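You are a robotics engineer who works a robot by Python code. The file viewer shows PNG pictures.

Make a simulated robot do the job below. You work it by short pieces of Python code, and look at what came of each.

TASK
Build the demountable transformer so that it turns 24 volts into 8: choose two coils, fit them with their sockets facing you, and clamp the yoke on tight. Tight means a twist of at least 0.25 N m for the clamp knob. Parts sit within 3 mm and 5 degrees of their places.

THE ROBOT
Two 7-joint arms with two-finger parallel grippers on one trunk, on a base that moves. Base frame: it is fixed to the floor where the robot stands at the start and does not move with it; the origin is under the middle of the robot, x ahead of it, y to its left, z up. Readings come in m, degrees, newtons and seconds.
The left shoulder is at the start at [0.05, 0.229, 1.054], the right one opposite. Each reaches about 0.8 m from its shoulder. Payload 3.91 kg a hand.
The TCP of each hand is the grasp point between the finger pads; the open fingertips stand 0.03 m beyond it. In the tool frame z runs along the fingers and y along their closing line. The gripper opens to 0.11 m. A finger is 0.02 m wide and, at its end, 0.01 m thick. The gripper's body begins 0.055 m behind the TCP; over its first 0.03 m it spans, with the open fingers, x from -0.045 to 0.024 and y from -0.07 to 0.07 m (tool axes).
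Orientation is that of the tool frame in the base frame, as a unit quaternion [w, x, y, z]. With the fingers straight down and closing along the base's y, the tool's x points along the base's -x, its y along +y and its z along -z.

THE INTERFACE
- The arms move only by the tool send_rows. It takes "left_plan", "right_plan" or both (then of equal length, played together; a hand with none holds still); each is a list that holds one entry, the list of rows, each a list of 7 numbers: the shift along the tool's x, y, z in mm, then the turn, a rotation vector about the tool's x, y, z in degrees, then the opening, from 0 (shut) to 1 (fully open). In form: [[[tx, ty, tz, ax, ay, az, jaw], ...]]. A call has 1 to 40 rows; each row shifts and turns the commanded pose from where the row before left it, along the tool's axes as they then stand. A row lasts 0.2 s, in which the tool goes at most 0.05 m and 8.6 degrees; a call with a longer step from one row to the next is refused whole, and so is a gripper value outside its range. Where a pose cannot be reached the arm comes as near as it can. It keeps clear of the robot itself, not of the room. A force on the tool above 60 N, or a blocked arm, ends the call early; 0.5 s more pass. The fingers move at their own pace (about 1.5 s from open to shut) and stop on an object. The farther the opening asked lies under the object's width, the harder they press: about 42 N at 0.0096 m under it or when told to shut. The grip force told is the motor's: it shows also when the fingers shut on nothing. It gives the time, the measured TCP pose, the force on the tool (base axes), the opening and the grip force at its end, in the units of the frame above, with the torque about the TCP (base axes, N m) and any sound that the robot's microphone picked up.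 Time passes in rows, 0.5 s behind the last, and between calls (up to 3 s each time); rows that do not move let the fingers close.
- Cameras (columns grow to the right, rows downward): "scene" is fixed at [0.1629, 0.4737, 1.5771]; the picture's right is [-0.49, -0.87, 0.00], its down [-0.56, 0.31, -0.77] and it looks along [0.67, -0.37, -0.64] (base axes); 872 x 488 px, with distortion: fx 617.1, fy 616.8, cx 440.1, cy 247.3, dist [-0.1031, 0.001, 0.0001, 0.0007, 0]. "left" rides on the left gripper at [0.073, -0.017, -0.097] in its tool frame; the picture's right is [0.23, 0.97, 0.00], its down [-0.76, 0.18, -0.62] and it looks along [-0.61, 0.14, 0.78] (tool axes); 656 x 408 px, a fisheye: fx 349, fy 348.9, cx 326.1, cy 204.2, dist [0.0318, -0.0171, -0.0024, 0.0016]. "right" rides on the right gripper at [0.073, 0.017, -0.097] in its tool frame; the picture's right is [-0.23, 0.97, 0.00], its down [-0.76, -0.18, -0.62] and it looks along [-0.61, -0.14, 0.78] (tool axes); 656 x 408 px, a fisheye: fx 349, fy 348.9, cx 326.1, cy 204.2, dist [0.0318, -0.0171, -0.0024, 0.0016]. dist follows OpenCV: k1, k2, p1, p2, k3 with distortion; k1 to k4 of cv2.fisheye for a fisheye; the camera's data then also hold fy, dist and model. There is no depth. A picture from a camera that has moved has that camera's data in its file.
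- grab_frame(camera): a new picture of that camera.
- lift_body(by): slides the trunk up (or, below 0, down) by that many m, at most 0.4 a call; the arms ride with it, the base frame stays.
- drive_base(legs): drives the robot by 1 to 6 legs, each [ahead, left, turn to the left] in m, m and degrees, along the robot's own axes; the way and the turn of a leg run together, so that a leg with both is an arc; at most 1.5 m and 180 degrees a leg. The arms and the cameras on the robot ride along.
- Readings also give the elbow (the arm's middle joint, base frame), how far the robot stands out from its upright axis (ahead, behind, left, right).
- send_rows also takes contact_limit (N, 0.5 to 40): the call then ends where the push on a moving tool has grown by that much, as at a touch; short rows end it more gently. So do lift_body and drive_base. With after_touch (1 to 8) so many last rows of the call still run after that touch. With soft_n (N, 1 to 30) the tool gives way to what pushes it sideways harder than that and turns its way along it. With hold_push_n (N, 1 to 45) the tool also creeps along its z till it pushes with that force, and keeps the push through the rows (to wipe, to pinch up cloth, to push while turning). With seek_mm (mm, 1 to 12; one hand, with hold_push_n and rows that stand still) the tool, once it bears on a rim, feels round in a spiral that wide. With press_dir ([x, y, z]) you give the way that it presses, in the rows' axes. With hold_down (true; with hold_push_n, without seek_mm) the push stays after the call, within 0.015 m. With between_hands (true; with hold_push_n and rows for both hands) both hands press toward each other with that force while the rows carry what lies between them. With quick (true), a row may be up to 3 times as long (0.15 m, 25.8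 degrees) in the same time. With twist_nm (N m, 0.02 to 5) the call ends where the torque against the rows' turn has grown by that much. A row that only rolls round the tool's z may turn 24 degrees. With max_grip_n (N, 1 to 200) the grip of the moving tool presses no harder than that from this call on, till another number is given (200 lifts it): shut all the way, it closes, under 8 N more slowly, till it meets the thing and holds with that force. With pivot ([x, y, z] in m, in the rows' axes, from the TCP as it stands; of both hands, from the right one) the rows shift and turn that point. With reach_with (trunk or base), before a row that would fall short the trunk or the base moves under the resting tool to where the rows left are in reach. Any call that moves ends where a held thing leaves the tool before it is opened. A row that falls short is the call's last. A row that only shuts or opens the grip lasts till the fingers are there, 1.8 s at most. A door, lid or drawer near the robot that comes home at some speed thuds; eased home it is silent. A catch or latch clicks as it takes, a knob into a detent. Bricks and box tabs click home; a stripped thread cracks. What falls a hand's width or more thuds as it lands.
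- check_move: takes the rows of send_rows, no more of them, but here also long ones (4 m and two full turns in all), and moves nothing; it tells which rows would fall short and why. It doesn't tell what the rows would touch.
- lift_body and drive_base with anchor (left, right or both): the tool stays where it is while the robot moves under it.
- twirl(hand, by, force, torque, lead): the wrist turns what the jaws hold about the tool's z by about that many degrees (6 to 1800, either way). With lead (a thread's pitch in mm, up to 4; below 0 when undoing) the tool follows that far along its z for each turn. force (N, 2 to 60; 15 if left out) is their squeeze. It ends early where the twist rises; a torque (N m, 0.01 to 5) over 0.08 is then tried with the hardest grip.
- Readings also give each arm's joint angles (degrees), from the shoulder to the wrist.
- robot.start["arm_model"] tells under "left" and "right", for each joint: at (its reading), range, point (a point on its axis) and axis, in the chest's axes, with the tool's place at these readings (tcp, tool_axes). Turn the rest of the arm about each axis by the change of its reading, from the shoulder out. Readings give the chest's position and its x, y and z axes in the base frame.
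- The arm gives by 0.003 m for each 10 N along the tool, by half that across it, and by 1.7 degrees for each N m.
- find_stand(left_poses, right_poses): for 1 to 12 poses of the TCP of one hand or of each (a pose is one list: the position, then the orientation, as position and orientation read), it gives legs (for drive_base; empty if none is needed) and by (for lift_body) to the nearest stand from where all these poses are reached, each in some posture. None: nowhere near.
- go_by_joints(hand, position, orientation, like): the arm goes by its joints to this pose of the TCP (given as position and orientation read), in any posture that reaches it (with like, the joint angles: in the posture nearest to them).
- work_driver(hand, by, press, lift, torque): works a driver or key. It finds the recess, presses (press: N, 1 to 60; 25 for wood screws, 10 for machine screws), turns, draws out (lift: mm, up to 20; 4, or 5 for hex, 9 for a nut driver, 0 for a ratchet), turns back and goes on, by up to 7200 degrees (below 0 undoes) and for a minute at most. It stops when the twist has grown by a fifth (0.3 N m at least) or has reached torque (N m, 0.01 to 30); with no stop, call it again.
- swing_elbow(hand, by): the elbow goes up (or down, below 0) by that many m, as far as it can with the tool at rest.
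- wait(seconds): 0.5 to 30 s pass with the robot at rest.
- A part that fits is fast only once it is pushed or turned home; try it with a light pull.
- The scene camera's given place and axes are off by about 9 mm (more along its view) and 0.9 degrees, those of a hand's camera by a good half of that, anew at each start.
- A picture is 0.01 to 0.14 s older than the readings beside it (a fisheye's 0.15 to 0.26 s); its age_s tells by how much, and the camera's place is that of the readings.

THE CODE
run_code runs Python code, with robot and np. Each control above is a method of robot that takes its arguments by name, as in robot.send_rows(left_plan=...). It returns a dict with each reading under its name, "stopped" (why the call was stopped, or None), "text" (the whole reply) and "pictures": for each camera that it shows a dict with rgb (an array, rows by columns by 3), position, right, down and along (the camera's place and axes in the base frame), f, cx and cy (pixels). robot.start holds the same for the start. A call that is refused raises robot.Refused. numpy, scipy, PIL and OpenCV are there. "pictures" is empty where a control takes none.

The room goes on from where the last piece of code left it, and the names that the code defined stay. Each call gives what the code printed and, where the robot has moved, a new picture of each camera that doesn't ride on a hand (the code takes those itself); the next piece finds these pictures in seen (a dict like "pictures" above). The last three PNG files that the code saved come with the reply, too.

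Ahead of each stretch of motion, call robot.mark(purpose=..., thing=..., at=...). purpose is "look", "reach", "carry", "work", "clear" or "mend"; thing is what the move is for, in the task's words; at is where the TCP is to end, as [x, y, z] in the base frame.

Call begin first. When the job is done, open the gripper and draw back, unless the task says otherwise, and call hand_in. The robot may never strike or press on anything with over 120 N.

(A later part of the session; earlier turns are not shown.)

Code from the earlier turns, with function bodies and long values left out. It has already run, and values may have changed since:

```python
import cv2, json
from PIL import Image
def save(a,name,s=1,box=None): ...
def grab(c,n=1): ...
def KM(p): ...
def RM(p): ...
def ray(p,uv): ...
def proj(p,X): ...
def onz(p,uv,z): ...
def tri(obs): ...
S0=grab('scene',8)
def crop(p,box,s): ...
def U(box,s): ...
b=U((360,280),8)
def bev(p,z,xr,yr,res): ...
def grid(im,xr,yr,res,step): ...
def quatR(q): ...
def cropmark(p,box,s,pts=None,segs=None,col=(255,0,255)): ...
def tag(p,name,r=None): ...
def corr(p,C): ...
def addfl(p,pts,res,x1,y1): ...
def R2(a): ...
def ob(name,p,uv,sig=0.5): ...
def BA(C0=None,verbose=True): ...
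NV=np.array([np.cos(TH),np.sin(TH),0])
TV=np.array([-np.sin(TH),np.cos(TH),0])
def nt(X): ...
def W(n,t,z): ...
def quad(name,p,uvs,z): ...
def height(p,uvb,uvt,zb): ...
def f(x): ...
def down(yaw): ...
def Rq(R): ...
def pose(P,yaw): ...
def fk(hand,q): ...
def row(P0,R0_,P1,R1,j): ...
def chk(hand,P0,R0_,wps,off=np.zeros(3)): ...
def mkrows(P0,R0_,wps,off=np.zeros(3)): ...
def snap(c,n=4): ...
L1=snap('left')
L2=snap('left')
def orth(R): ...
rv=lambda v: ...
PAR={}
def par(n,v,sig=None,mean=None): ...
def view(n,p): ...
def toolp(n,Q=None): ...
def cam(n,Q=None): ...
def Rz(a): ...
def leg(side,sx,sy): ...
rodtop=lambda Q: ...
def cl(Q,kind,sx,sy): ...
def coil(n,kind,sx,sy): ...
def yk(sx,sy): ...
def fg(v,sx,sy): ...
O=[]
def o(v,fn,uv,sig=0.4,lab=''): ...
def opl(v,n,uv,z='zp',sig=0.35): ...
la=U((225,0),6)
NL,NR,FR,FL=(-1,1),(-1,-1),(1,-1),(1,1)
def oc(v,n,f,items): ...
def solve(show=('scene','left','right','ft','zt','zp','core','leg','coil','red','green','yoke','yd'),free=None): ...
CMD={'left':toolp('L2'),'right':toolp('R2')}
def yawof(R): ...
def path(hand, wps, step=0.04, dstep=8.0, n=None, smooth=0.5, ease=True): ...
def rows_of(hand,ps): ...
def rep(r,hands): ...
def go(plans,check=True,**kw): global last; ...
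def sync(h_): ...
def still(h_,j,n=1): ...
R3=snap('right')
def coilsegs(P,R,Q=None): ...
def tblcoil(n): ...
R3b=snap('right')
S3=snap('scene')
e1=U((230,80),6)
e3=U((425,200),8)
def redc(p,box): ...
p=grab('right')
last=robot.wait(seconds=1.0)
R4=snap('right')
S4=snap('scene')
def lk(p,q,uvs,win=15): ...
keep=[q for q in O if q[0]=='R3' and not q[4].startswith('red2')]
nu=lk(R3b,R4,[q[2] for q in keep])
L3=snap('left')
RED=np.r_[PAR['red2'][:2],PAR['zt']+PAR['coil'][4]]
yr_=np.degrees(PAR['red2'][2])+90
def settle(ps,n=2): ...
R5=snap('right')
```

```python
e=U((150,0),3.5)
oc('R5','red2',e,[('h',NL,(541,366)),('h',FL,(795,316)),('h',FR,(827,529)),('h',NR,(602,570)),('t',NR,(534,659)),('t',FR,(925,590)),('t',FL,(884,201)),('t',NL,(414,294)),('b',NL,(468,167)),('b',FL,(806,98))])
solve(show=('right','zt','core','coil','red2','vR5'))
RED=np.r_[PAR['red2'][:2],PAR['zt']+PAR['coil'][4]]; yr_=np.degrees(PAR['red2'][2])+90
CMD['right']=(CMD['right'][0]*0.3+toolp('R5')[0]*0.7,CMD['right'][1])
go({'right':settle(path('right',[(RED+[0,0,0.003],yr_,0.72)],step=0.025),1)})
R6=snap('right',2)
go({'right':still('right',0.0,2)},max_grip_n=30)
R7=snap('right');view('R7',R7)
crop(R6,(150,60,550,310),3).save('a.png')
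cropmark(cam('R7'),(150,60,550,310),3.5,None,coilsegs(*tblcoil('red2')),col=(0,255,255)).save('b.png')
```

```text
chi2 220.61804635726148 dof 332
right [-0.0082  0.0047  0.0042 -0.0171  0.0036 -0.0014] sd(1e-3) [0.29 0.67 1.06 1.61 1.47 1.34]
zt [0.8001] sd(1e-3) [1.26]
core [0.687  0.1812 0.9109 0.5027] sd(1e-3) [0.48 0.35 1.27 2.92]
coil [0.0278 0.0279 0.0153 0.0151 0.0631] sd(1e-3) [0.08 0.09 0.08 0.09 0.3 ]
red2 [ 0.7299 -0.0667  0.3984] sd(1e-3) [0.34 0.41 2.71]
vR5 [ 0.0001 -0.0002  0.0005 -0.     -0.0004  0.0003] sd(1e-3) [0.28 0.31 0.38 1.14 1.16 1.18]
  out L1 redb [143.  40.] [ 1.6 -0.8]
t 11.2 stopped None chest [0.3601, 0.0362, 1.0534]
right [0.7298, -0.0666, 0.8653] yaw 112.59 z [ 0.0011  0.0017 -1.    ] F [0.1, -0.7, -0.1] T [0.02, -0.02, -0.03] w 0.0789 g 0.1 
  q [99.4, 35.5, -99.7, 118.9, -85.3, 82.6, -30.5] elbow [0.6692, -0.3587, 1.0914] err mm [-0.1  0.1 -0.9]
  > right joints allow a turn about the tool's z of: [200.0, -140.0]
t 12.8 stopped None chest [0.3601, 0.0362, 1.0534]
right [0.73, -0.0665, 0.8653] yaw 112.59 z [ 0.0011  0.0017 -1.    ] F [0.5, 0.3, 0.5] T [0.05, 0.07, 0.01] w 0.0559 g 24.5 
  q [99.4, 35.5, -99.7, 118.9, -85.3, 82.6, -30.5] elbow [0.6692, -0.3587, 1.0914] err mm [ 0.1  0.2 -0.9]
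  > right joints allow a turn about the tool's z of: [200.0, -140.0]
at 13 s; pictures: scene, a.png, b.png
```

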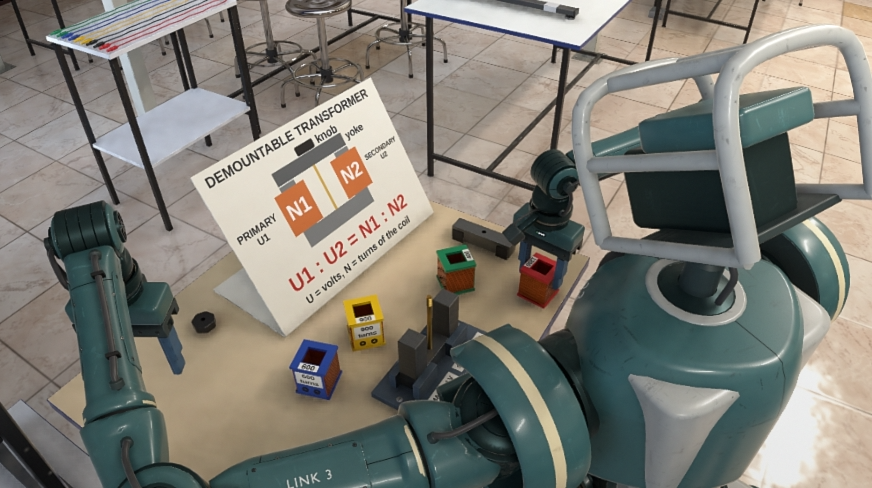

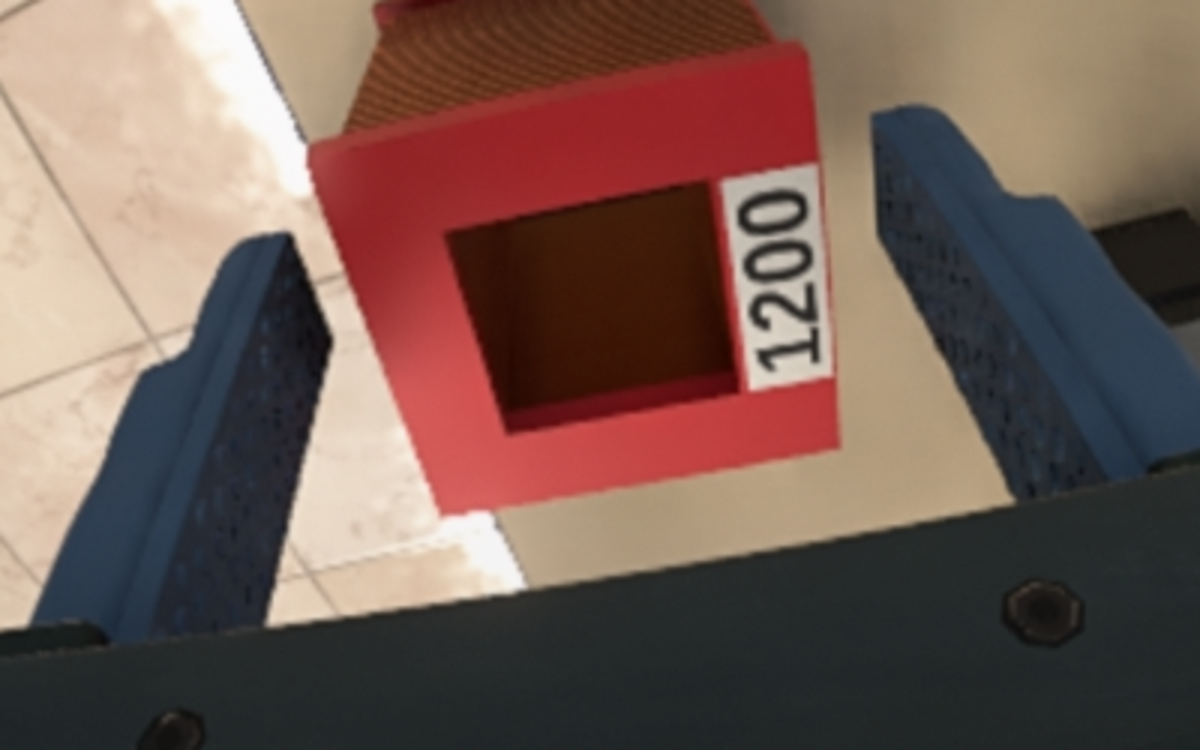

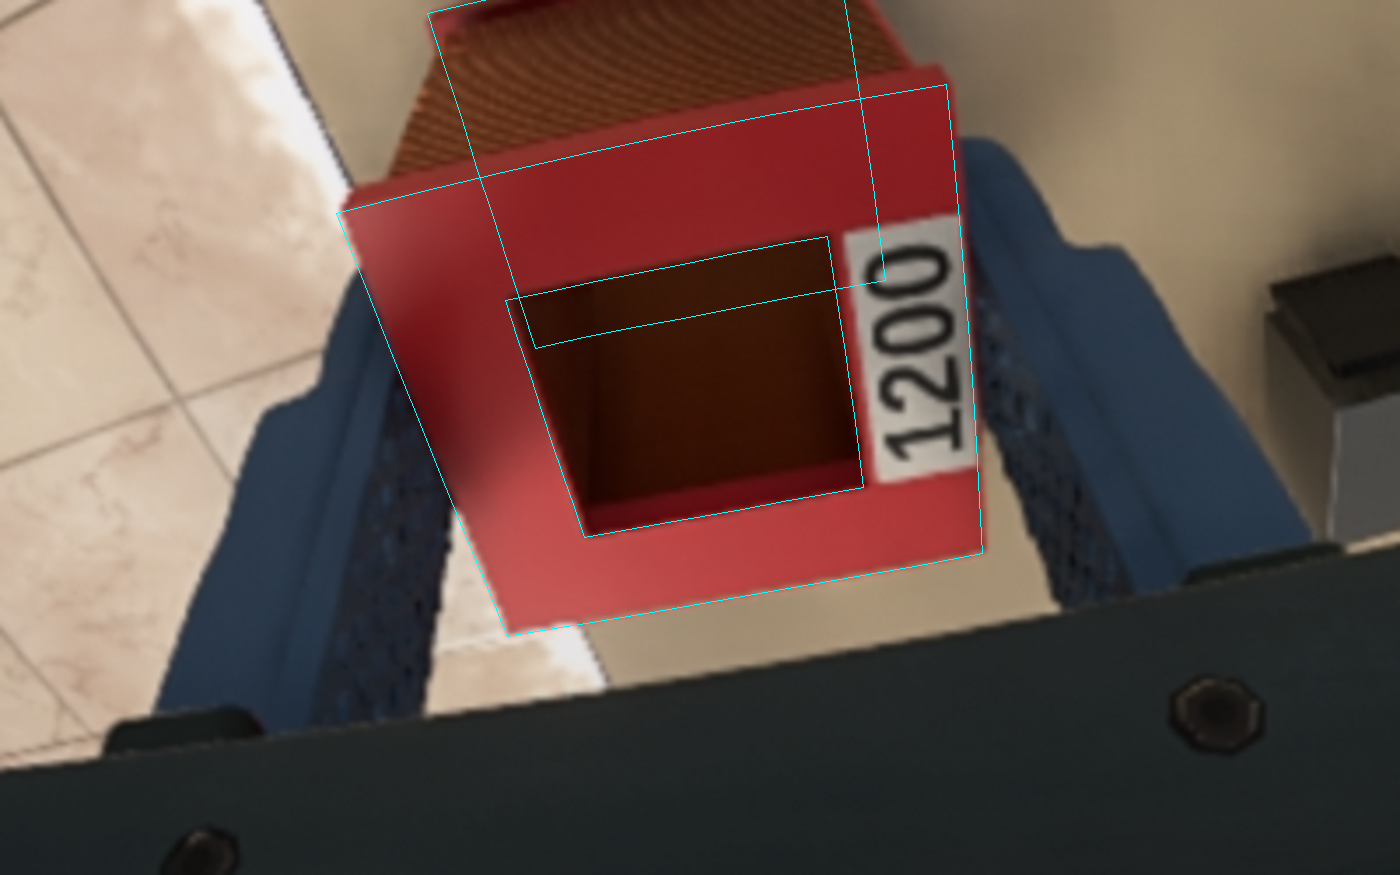

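```python
def legtop(side): return leg(side,0,0)(PAR)
YP=np.degrees(PAR['core'][3])-90
tgt=legtop(1)+[0,0,0.0655+0.018]
P0=CMD['right'][0]
wps=[(P0+[0,0,0.04],yr_,0),(W(0.605,-0.33,0.985),yr_-60,0),(W(0.61,-0.19,1.0),YP+40,0),(W(0.645,-0.122,1.0),YP+8,0),(tgt,YP,0)]
ps=settle(path('right',wps,smooth=0.8))
print(len(ps),[ (nt(p[0]).round(3).tolist(),round(yawof(p[1]))) for p in ps[::2]])
robot.mark(purpose='carry',thing='1200-turn coil',at=(legtop(1)+[0,0,-0.005]).tolist())
go({'right':ps})
R8=snap('right');view('R8',R8);S8=snap('scene')
def legsegs(side):
    top=[leg(side,*cn)(PAR) for cn in (NL,NR,FR,FL,NL)]; bot=[p-[0,0,0.07] for p in top]
    return list(zip(top[:-1],top[1:]))+list(zip(bot[:-1],bot[1:]))+list(zip(top[:-1],bot[:-1]))
def marks(): return [np.r_[PAR[n],PAR['zp']] for n in 'pNL pFL pNR pFR sNL sFL sNR sFR'.split()]+[np.r_[PAR[n],PAR['zs']] for n in('scL','scR')]
cropmark(cam('R8'),(100,0,600,300),3,marks(),legsegs(1),col=(0,255,255)).save('a.png')
crop(S8,(360,230,480,390),8).save('b.png')
```

```text
27 [([0.606, -0.411, 0.879], 112), ([0.606, -0.396, 0.921], 101), ([0.606, -0.375, 0.942], 86), ([0.605, -0.354, 0.962], 70), ([0.605, -0.332, 0.981], 55), ([0.606, -0.304, 0.988], 39), ([0.607, -0.275, 0.991], 24), ([0.608, -0.246, 0.994], 8), ([0.609, -0.217, 0.997], -7), ([0.613, -0.187, 1.0], -23), ([0.628, -0.154, 1.0], -38), ([0.657, -0.128, 0.998], -53), ([0.689, -0.127, 0.994], -61), ([0.689, -0.127, 0.994], -61)]
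t 18.7 stopped None chest [0.3602, 0.0363, 1.0536]
right [0.6632, 0.2241, 0.9948] yaw -61.08 z [ 0.001   0.0017 -1.    ] F [0.8, -0.8, -4.5] T [0.02, -0.03, 0.02] w 0.0559 g 24.7 
  q [128.6, -19.4, -100.2, 76.0, -48.4, 79.0, 148.6] elbow [0.6355, -0.0716, 1.2293] err mm [-0.8  1.   0.4]
  > right joints allow a turn about the tool's z of: [10.0, -330.0]
at 19 s; pictures: scene, a.png, b.png
```

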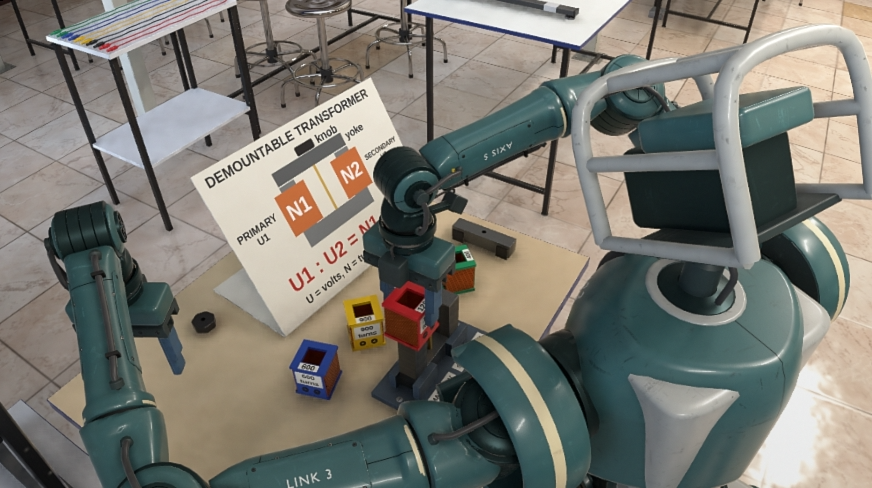

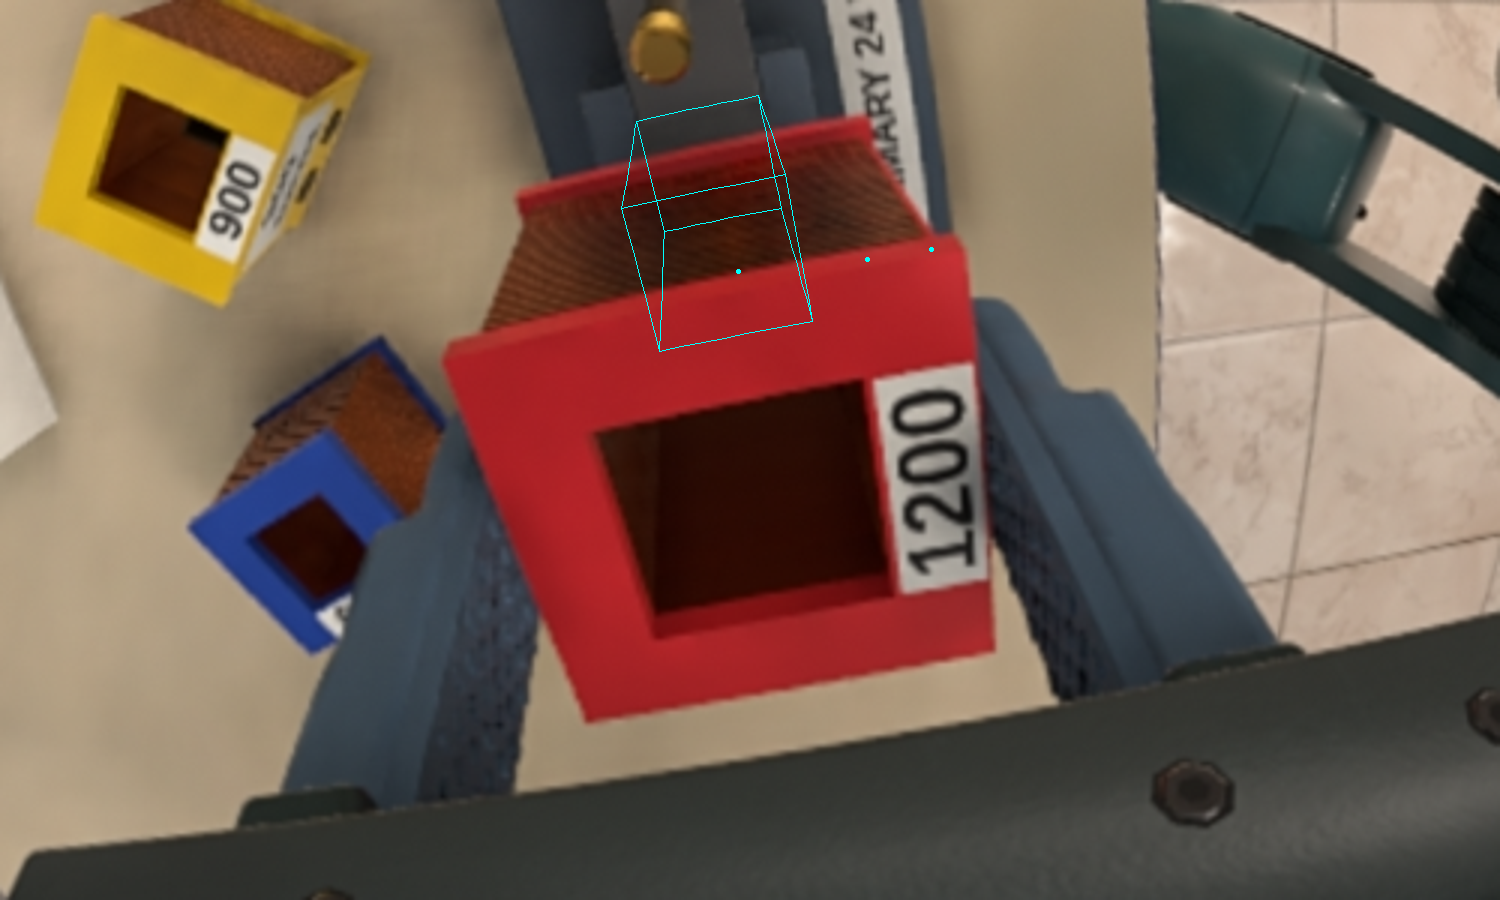

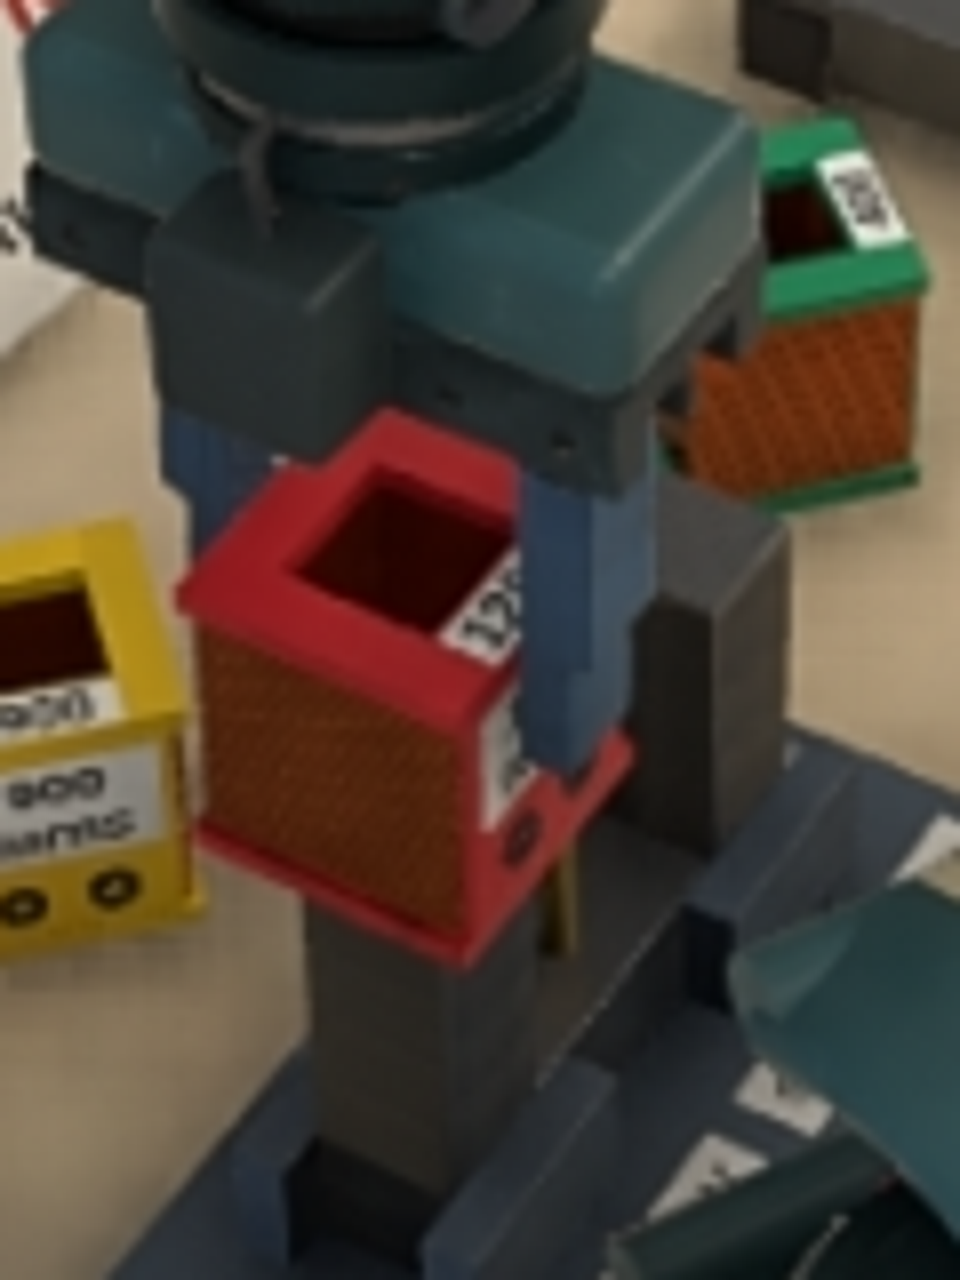

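```python
cropmark(cam('R8'),(260,0,420,90),9,[rodtop(PAR)],None,col=(0,255,255)).save('a.png')
crop(R8,(235,70,445,250),7).save('b.png')
im=Image.new('RGB',(1500,1400)); im.paste(crop(R8,(105,0,230,110),6),(0,0)); im.paste(crop(L2,(355,55,460,165),6),(760,0)); im.paste(crop(S0,(335,285,395,355),10),(0,680)); im.paste(crop(L1,(340,140,430,240),7),(760,680)); im.save('c.png')
```

```text
at 19 s; pictures: a.png, b.png, c.png
```

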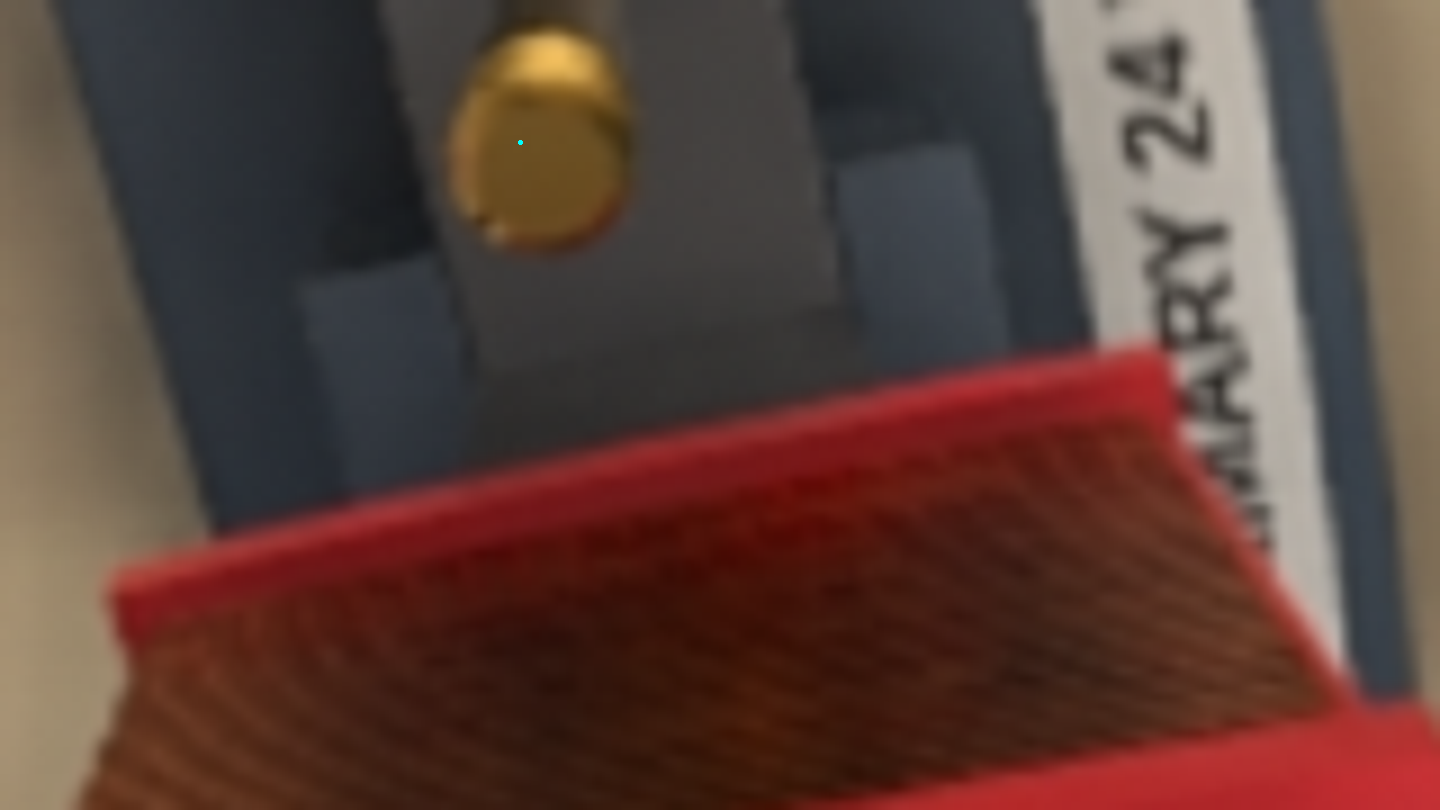

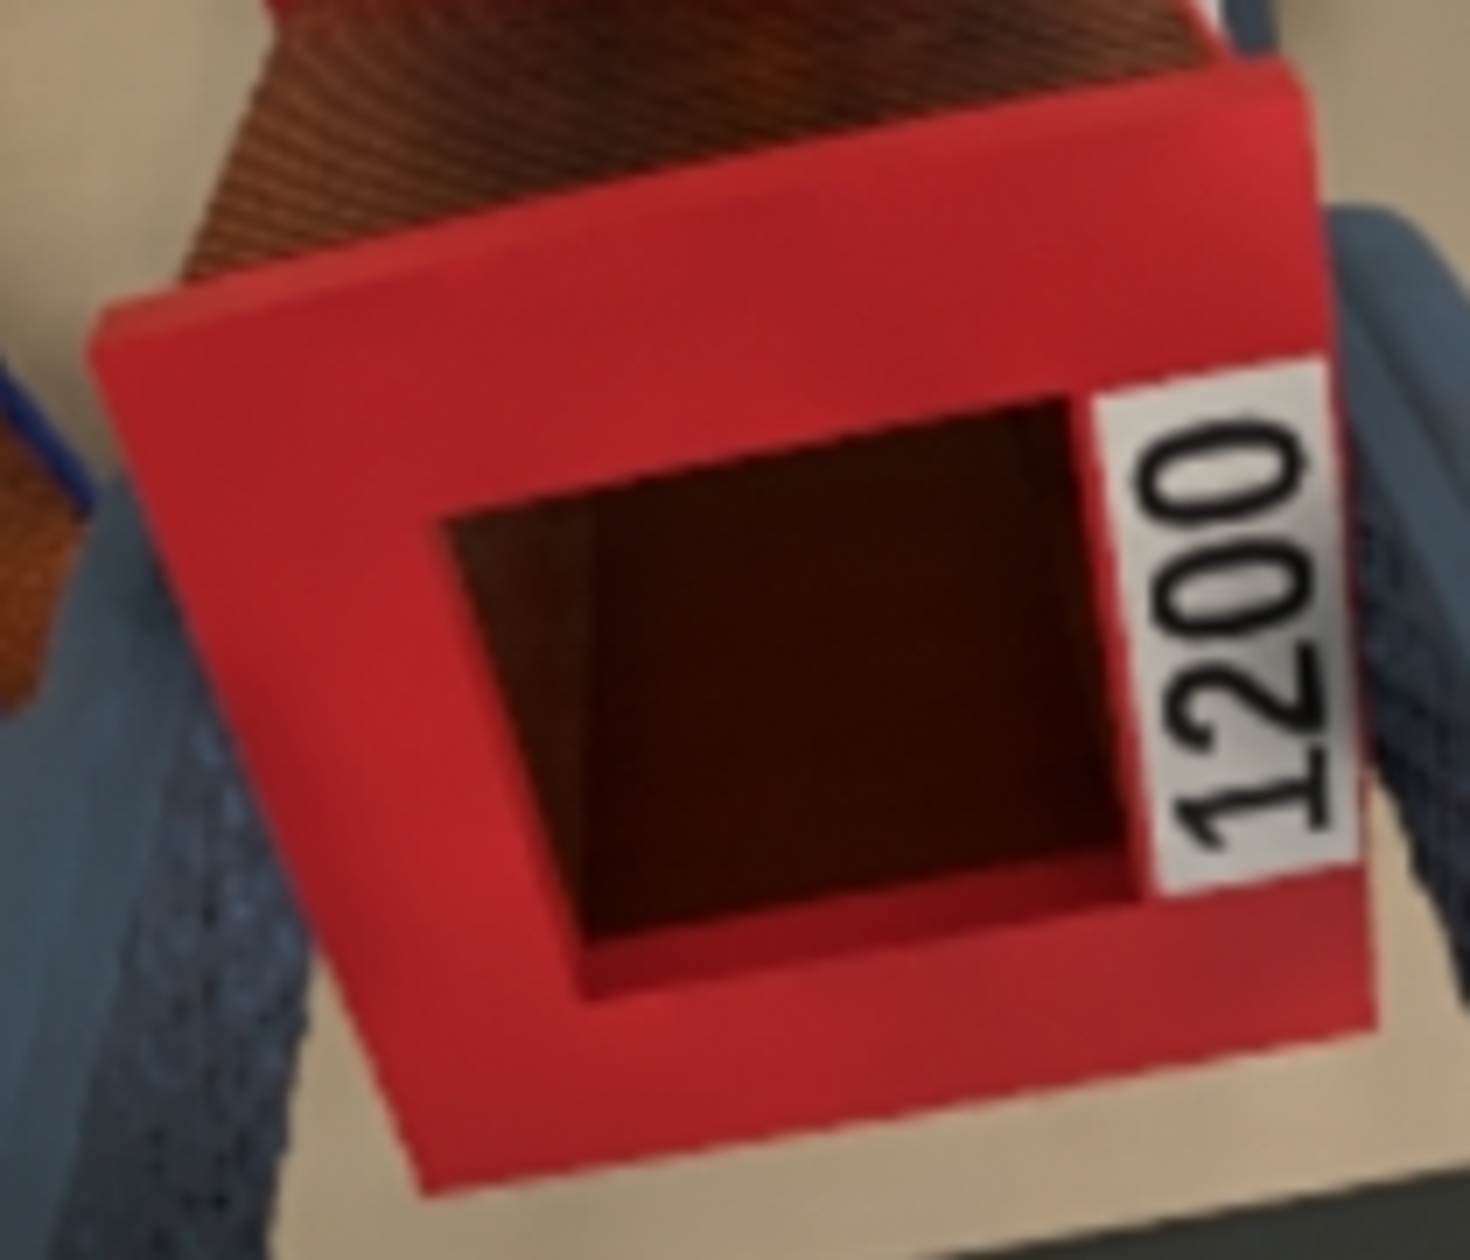

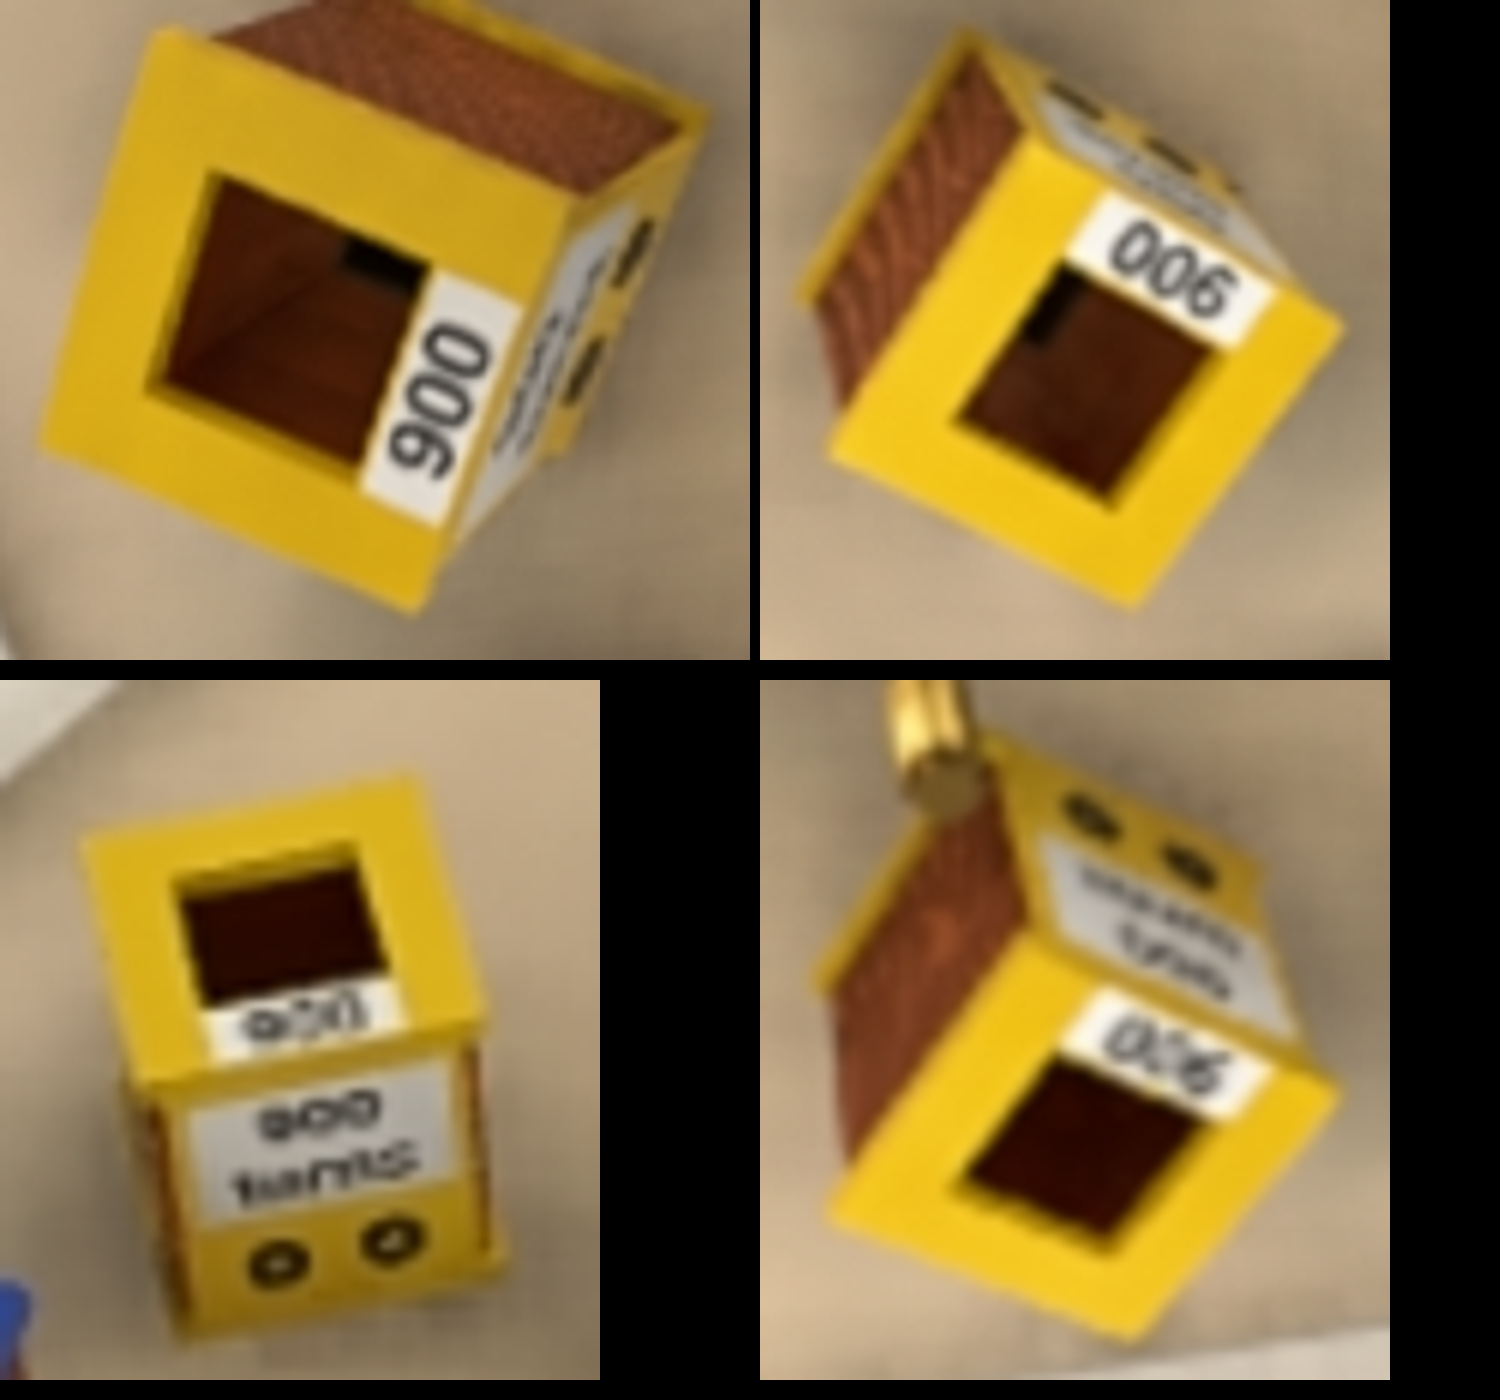

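```python
def UO(box,s,off): return lambda x,y: U(box,s)(x-off[0],y-off[1])
par('yel',[0.82,0.24,np.radians(175)])
oc('S0','yel',UO((335,285),10,(0,680)),[('t',(-1,-1),(77,838)),('t',(-1,1),(415,770)),('t',(1,1),(488,1012)),('t',(1,-1),(137,1085)),('h',(-1,-1),(168,879)),('h',(-1,1),(356,840))])
oc('R8','yel',U((105,0),6),[('t',(-1,1),(157,32)),('t',(-1,-1),(38,452)),('t',(1,-1),(415,617)),('t',(1,1),(570,207)),('h',(-1,1),(208,168)),('h',(-1,-1),(143,394)),('h',(1,1),(432,265))])
oc('L2','yel',UO((355,55),6,(760,0)),[('t',(-1,1),(826,457)),('t',(-1,-1),(1135,612)),('t',(1,-1),(1347,326)),('t',(1,1),(1034,138)),('h',(-1,1),(948,423)),('h',(-1,-1),(1115,514))])
oc('L1','yel',UO((340,140),7,(760,680)),[('t',(-1,1),(824,1218)),('t',(-1,-1),(1133,1346)),('t',(1,-1),(1343,1097)),('t',(1,1),(1030,945)),('h',(-1,1),(945,1190)),('h',(-1,-1),(1112,1263))])
RIN=np.array([[0,1,0],[1,0,0],[0,0,-1.]])
def held(n,v,Q=None):
    Q=Q or PAR; P,R=toolp(v,Q); return P+R@Q[n][:3], R@rv(Q[n][3:])@RIN
def hc(n,v,kind,sx,sy):
    def f(Q): P,R=held(n,v,Q); return P+R@cl(Q,kind,sx,sy)
    return f
def och(v,n,hv,f,items):
    for kind,cn,xy in items: o(v,hc(n,hv,kind,*cn),f(*xy),0.45,n+kind)
par('hred',[0,0,0.0655,0,0,0],[0.002,0.0007,0.002,0.01,0.02,0.005])
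ea=U((260,0),9);eb=U((235,70),7);es=U((360,230),8)
och('R8','hred','R8',eb,[('t',(-1,1),(88,356)),('t',(1,1),(1308,95)),('t',(1,-1),(1379,1028)),('t',(-1,-1),(422,1200)),('h',(-1,1),(436,519)),('h',(1,1),(1070,393)),('h',(1,-1),(1141,901)),('h',(-1,-1),(580,1003))])
och('R8','hred','R8',ea,[('b',(-1,1),(113,571)),('b',(1,1),(1157,343))])
och('S0','hred','R8',es,[('t',(1,-1),(470,712)),('t',(-1,-1),(178,592)),('t',(-1,1),(388,405)),('h',(-1,-1),(290,570)),('h',(-1,1),(379,465)),('b',(1,-1),(466,970)),('b',(1,1),(634,762))])
o('R8',rodtop,ea(542,165),0.5,'rod')
par('blk',[0.026,0.02,0.070],[0.004,0.004,0.003])
def corept(f): return lambda Q: Q['core'][:3]+Rz(Q['core'][3])@f(Q)
def blk(sx,side): return corept(lambda Q: Q['blk']*[sx,side,-1])
def foot(side,sx,sy): return lambda Q: leg(side,sx,sy)(Q)-[0,0,Q['blk'][2]]
o('R8',blk(1,1),ea(297,283),0.6,'blk');o('R8',blk(-1,1),ea(970,142),0.6,'blk')
o('R8',foot(1,1,-1),ea(477,377),0.9,'foot');o('R8',foot(1,-1,-1),ea(842,303),0.9,'foot')
o('S0',blk(-1,1),b(617,680),0.6,'blk');o('S0',blk(-1,-1),b(735,522),0.6,'blk');o('S0',foot(1,-1,1),b(450,795),0.7,'foot');o('S0',foot(-1,-1,1),b(712,455),0.7,'foot')
o('L1',blk(-1,1),la(877,350),0.7,'blk');o('L1',blk(-1,-1),la(585,422),0.7,'blk')
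solve(show=('scene','right','zt','core','leg','coil','blk','hred','vR8','green','yoke'))
def offs(n,v,side):
    P,R=held(n,v); Rc_=Rz(PAR['core'][3]); print('bottom centre - leg top (n,t,z) mm',Rc_.T@(P-legtop(side))*1000,'axis',Rc_.T@R[:,2],'yaw err',(yawof(Rc_.T@R))%360-180); return P,R
offs('hred','R8',1)
```

```text
chi2 338.44393861987555 dof 435
scene [-0.0019  0.0094 -0.0228 -0.012   0.0199  0.0096] sd(1e-3) [1.4  1.48 1.35 1.37 1.42 1.15]
right [-0.0083  0.0049  0.0031 -0.0169  0.0032 -0.0019] sd(1e-3) [0.24 0.6  0.83 1.4  1.24 1.14]
zt [0.8007] sd(1e-3) [1.04]
core [0.6865 0.1815 0.9112 0.5036] sd(1e-3) [0.3  0.28 1.03 2.62]
leg [0.0146 0.0145 0.0478 0.0434] sd(1e-3) [0.13 0.12 0.15 0.58]
coil [0.0279 0.028  0.0153 0.0152 0.0632] sd(1e-3) [0.06 0.07 0.06 0.07 0.25]
blk [0.0266 0.0221 0.0698] sd(1e-3) [0.25 0.29 0.74]
hred [ 0.     -0.0001  0.0658  0.0065 -0.0022 -0.0004] sd(1e-3) [0.3  0.2  0.98 2.65 2.88 2.33]
vR8 [ 0.0003 -0.0004 -0.0001 -0.0004 -0.0004 -0.0008] sd(1e-3) [0.35 0.35 0.34 1.13 1.09 1.15]
green [ 0.8255  0.0488 -1.7987] sd(1e-3) [0.36 0.29 2.9 ]
yoke [ 0.8919 -0.0558  0.4944] sd(1e-3) [0.57 0.4  3.83]
  out R0 f3 [118. 114.] [-2.5  0.7]
  out S0 hredt [418. 318.] [-1.  1.]
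  out S0 hredt [408. 280.] [-3.4 -1.7]
  out L1 redb [143.  40.] [ 1.6 -0.9]
  out R8 hredh [297. 144.] [-1.2  0.7]
bottom centre - leg top (n,t,z) mm [ 0.117  -0.411  17.5669] axis [-0.0086 -0.0015  1.    ] yaw err 0.24305439122019834
at 19 s; pictures: none, as the robot has not moved
```

```python
O[:]=[q for q in O if not(q[0]=='S0' and q[4]=='hredt' and abs(q[2][0]-408)<1)]
P,R=held('hred','R8'); d=legtop(1)-P; d[2]=0
P0=CMD['right'][0]; dz=(P-legtop(1))[2]
go({'right':path('right',[(P0+d-[0,0,dz-0.005],YP,0),(P0+d-[0,0,dz+0.0698+0.003],YP,0)],step=0.005,smooth=0,ease=False)},contact_limit=6)
print('expected seat z',toolp('R8')[0][2]-dz-0.0698)
R9=snap('right');S9=snap('scene')
crop(R9,(100,0,600,300),2.5).save('a.png');crop(S9,(350,270,490,430),7).save('b.png')
```

```text
t 22.5 stopped stopped in row 16 (right hand): the force on the tool changed by as much as was asked; the commanded pose now lies on the row's line, as far along as the tool got chest [0.3602, 0.0362, 1.0539]
right [0.6641, 0.2231, 0.9257] yaw -61.44 z [ 0. -0. -1.] F [-0.4, -0.6, -4.0] T [-0.05, 0.08, -0.01] w 0.0559 g 25.2 
  q [120.9, -20.9, -104.1, 80.1, -55.7, 72.6, 153.0] elbow [0.6553, -0.0668, 1.1962] err mm [ 0.4 -0.3 21.7]
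  > right joints allow a turn about the tool's z of: [10.0, -330.0]
  > stopped in row 16 (right hand): the force on the tool changed by as much as was asked; the commanded pose now lies on the row's line, as far along as the tool got
expected seat z 0.9071754527585562
at 23 s; pictures: scene, a.png, b.png
```

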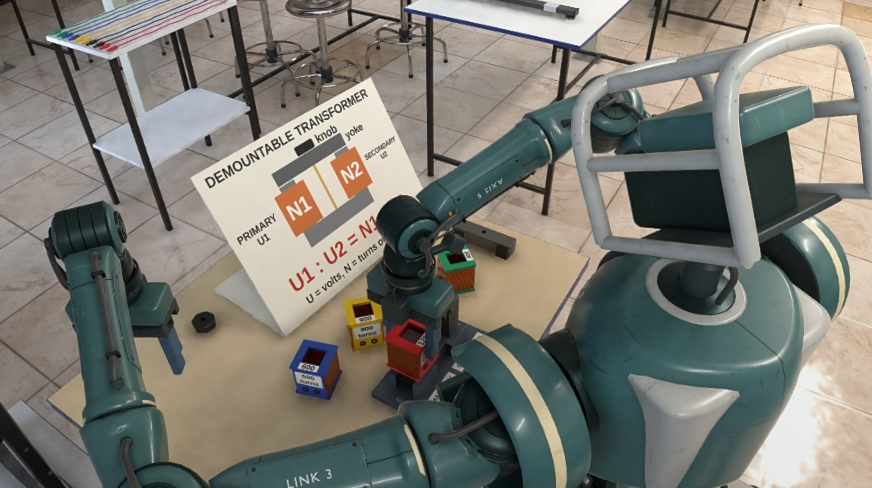

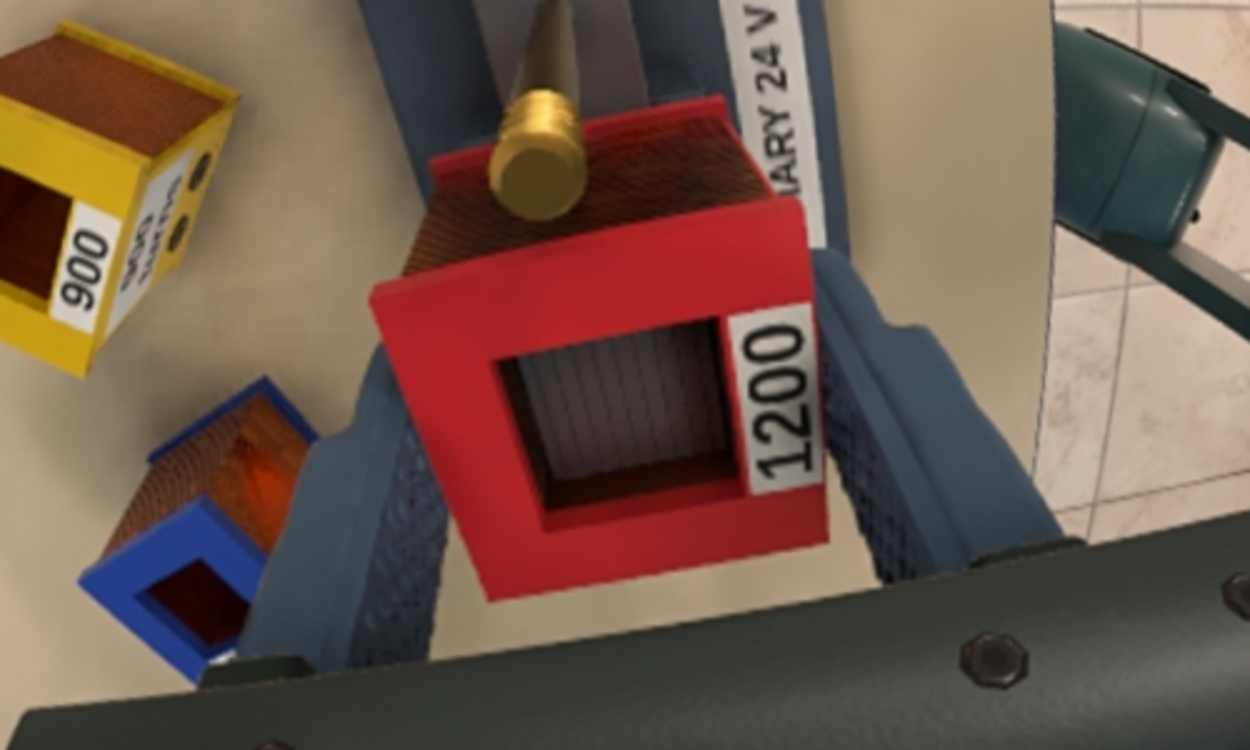

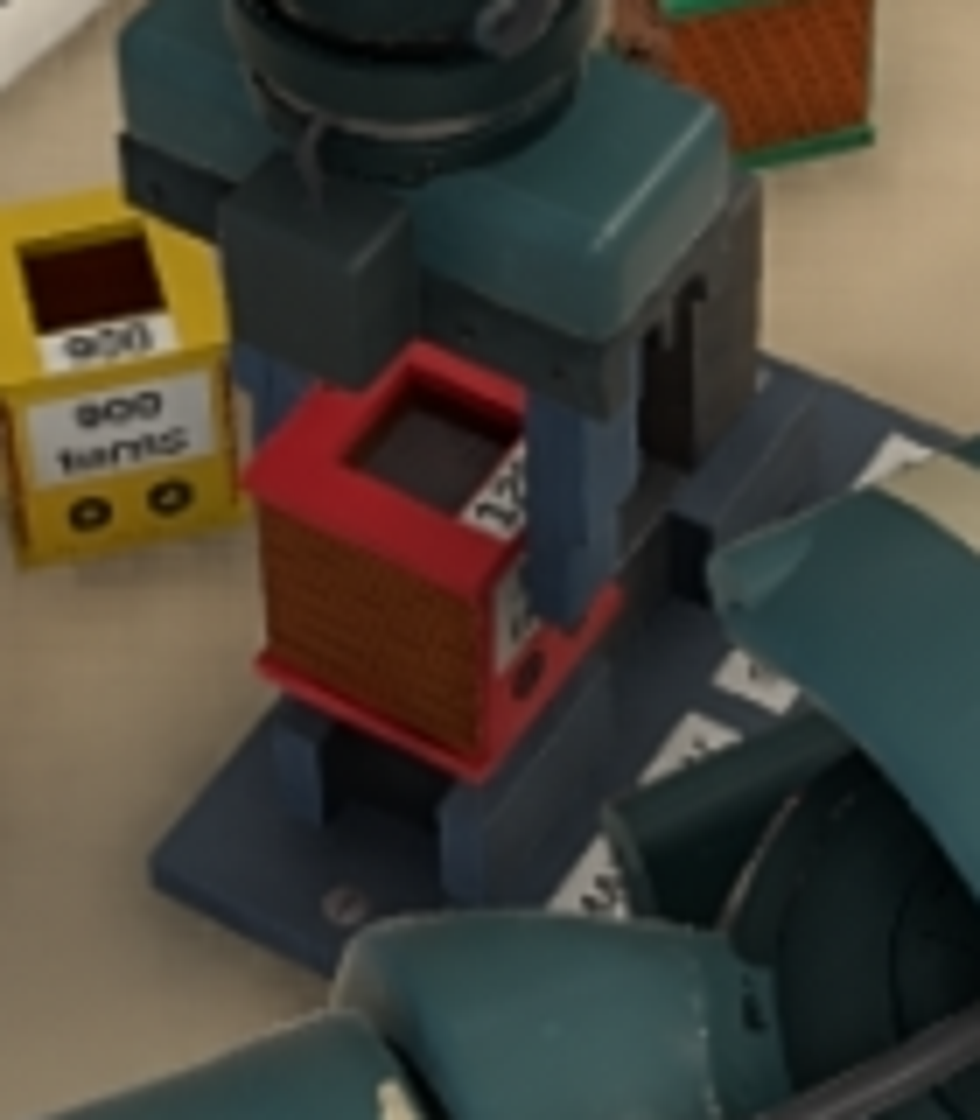

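```python
view('R9',R9)
cropmark(cam('R9'),(270,20,420,230),7,[rodtop(PAR)]+[leg(1,*cn)(PAR) for cn in (NL,NR,FR,FL)],None,col=(0,255,255)).point(lambda v:int(255*(v/255)**0.6)).save('a.png')
offs('hred','R9',1)
```

```text
bottom centre - leg top (n,t,z) mm [  0.8503  -0.5139 -51.0133] axis [-0.0063 -0.0016  1.    ] yaw err -0.19628362261448729
at 23 s; pictures: a.png
```

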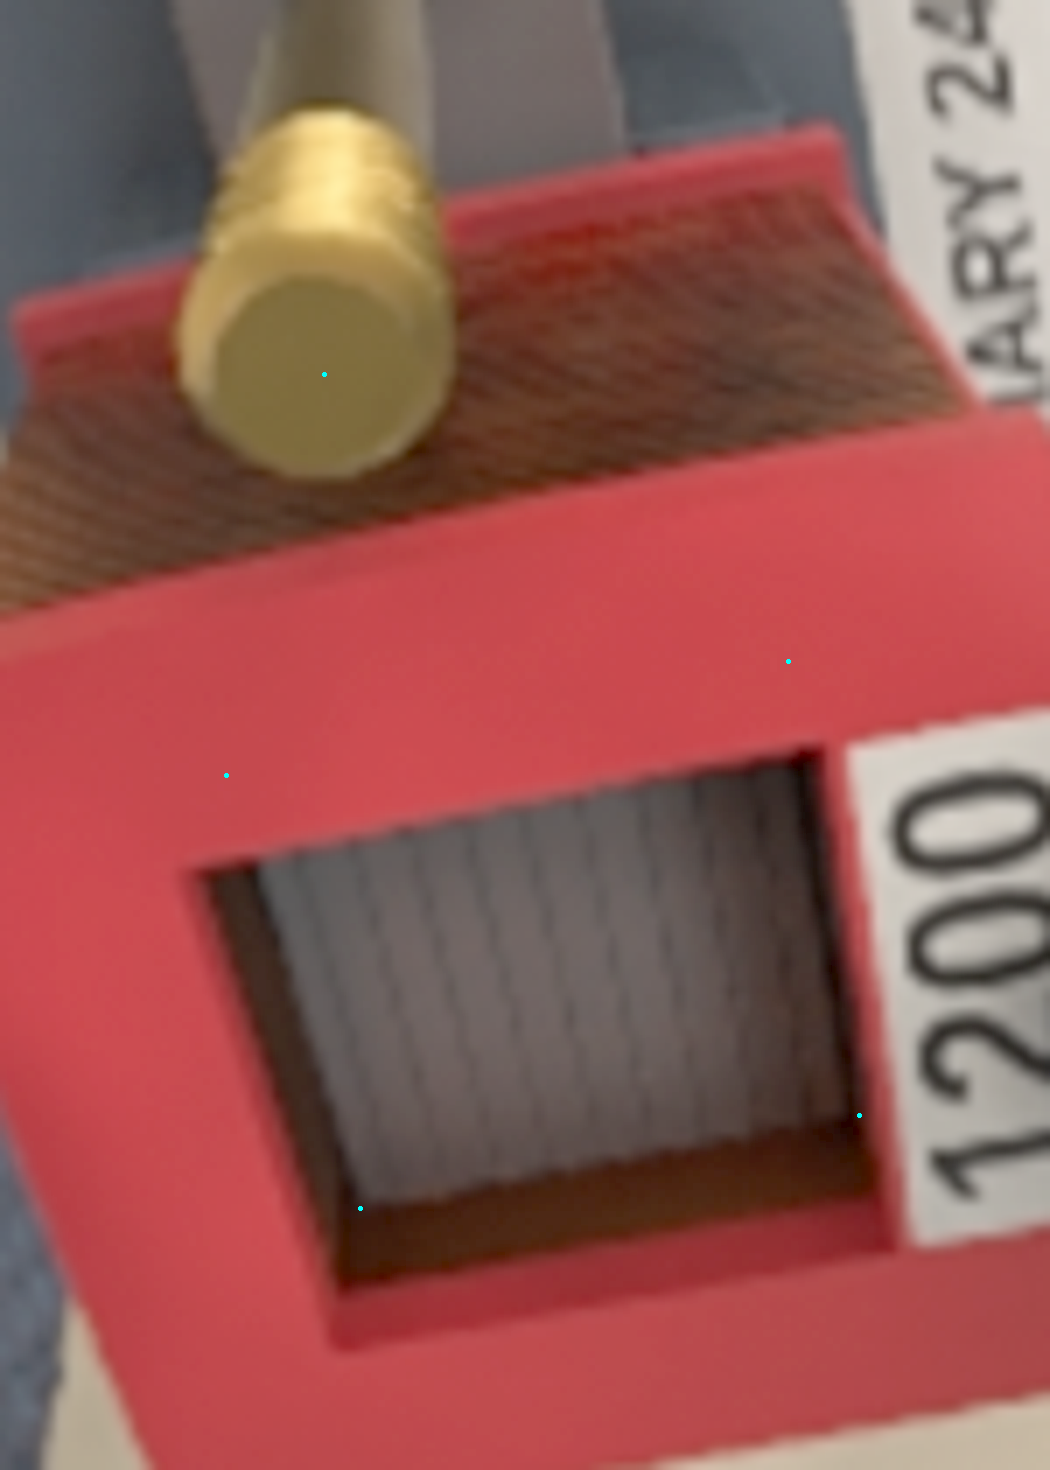

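```python
e=U((270,20),7)
o('R9',rodtop,e(316,375),0.5,'rod'); o('R9',leg(1,1,1),e(365,1210),0.8,'leg'); o('R9',leg(1,-1,1),e(853,1110),0.8,'leg')
P0=CMD['right'][0]; d=-0.0006*NV+0.0004*TV
go({'right':path('right',[(P0+d-[0,0,0.004],YP,0),(P0+d-[0,0,0.0225],YP,0)],step=0.003,smooth=0,ease=False)},contact_limit=8)
R10=snap('right');view('R10',R10);offs('hred','R10',1);S9=snap('scene')
crop(R10,(100,0,600,300),2.5).save('a.png');crop(S9,(350,270,490,430),7).save('b.png')
```

```text
t 24.8 stopped stopped in row 8 (right hand): the force on the tool changed by as much as was asked; the commanded pose now lies on the row's line, as far along as the tool got chest [0.3601, 0.0362, 1.0538]
right [0.6626, 0.2242, 0.9087] yaw -60.77 z [-0.0017  0.001  -1.    ] F [-0.5, -1.0, -2.8] T [-0.02, 0.03, 0.01] w 0.0559 g 25.3 
  q [119.5, -21.6, -105.8, 80.6, -56.7, 70.7, 153.1] elbow [0.66, -0.0645, 1.1888] err mm [-0.8  1.   5.5]
  > right joints allow a turn about the tool's z of: [10.0, -330.0]
  > stopped in row 8 (right hand): the force on the tool changed by as much as was asked; the commanded pose now lies on the row's line, as far along as the tool got
bottom centre - leg top (n,t,z) mm [  0.2779   0.8159 -68.1563] axis [-0.0055 -0.0018  1.    ] yaw err 0.34496146674644024
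at 25 s; pictures: scene, a.png, b.png
```

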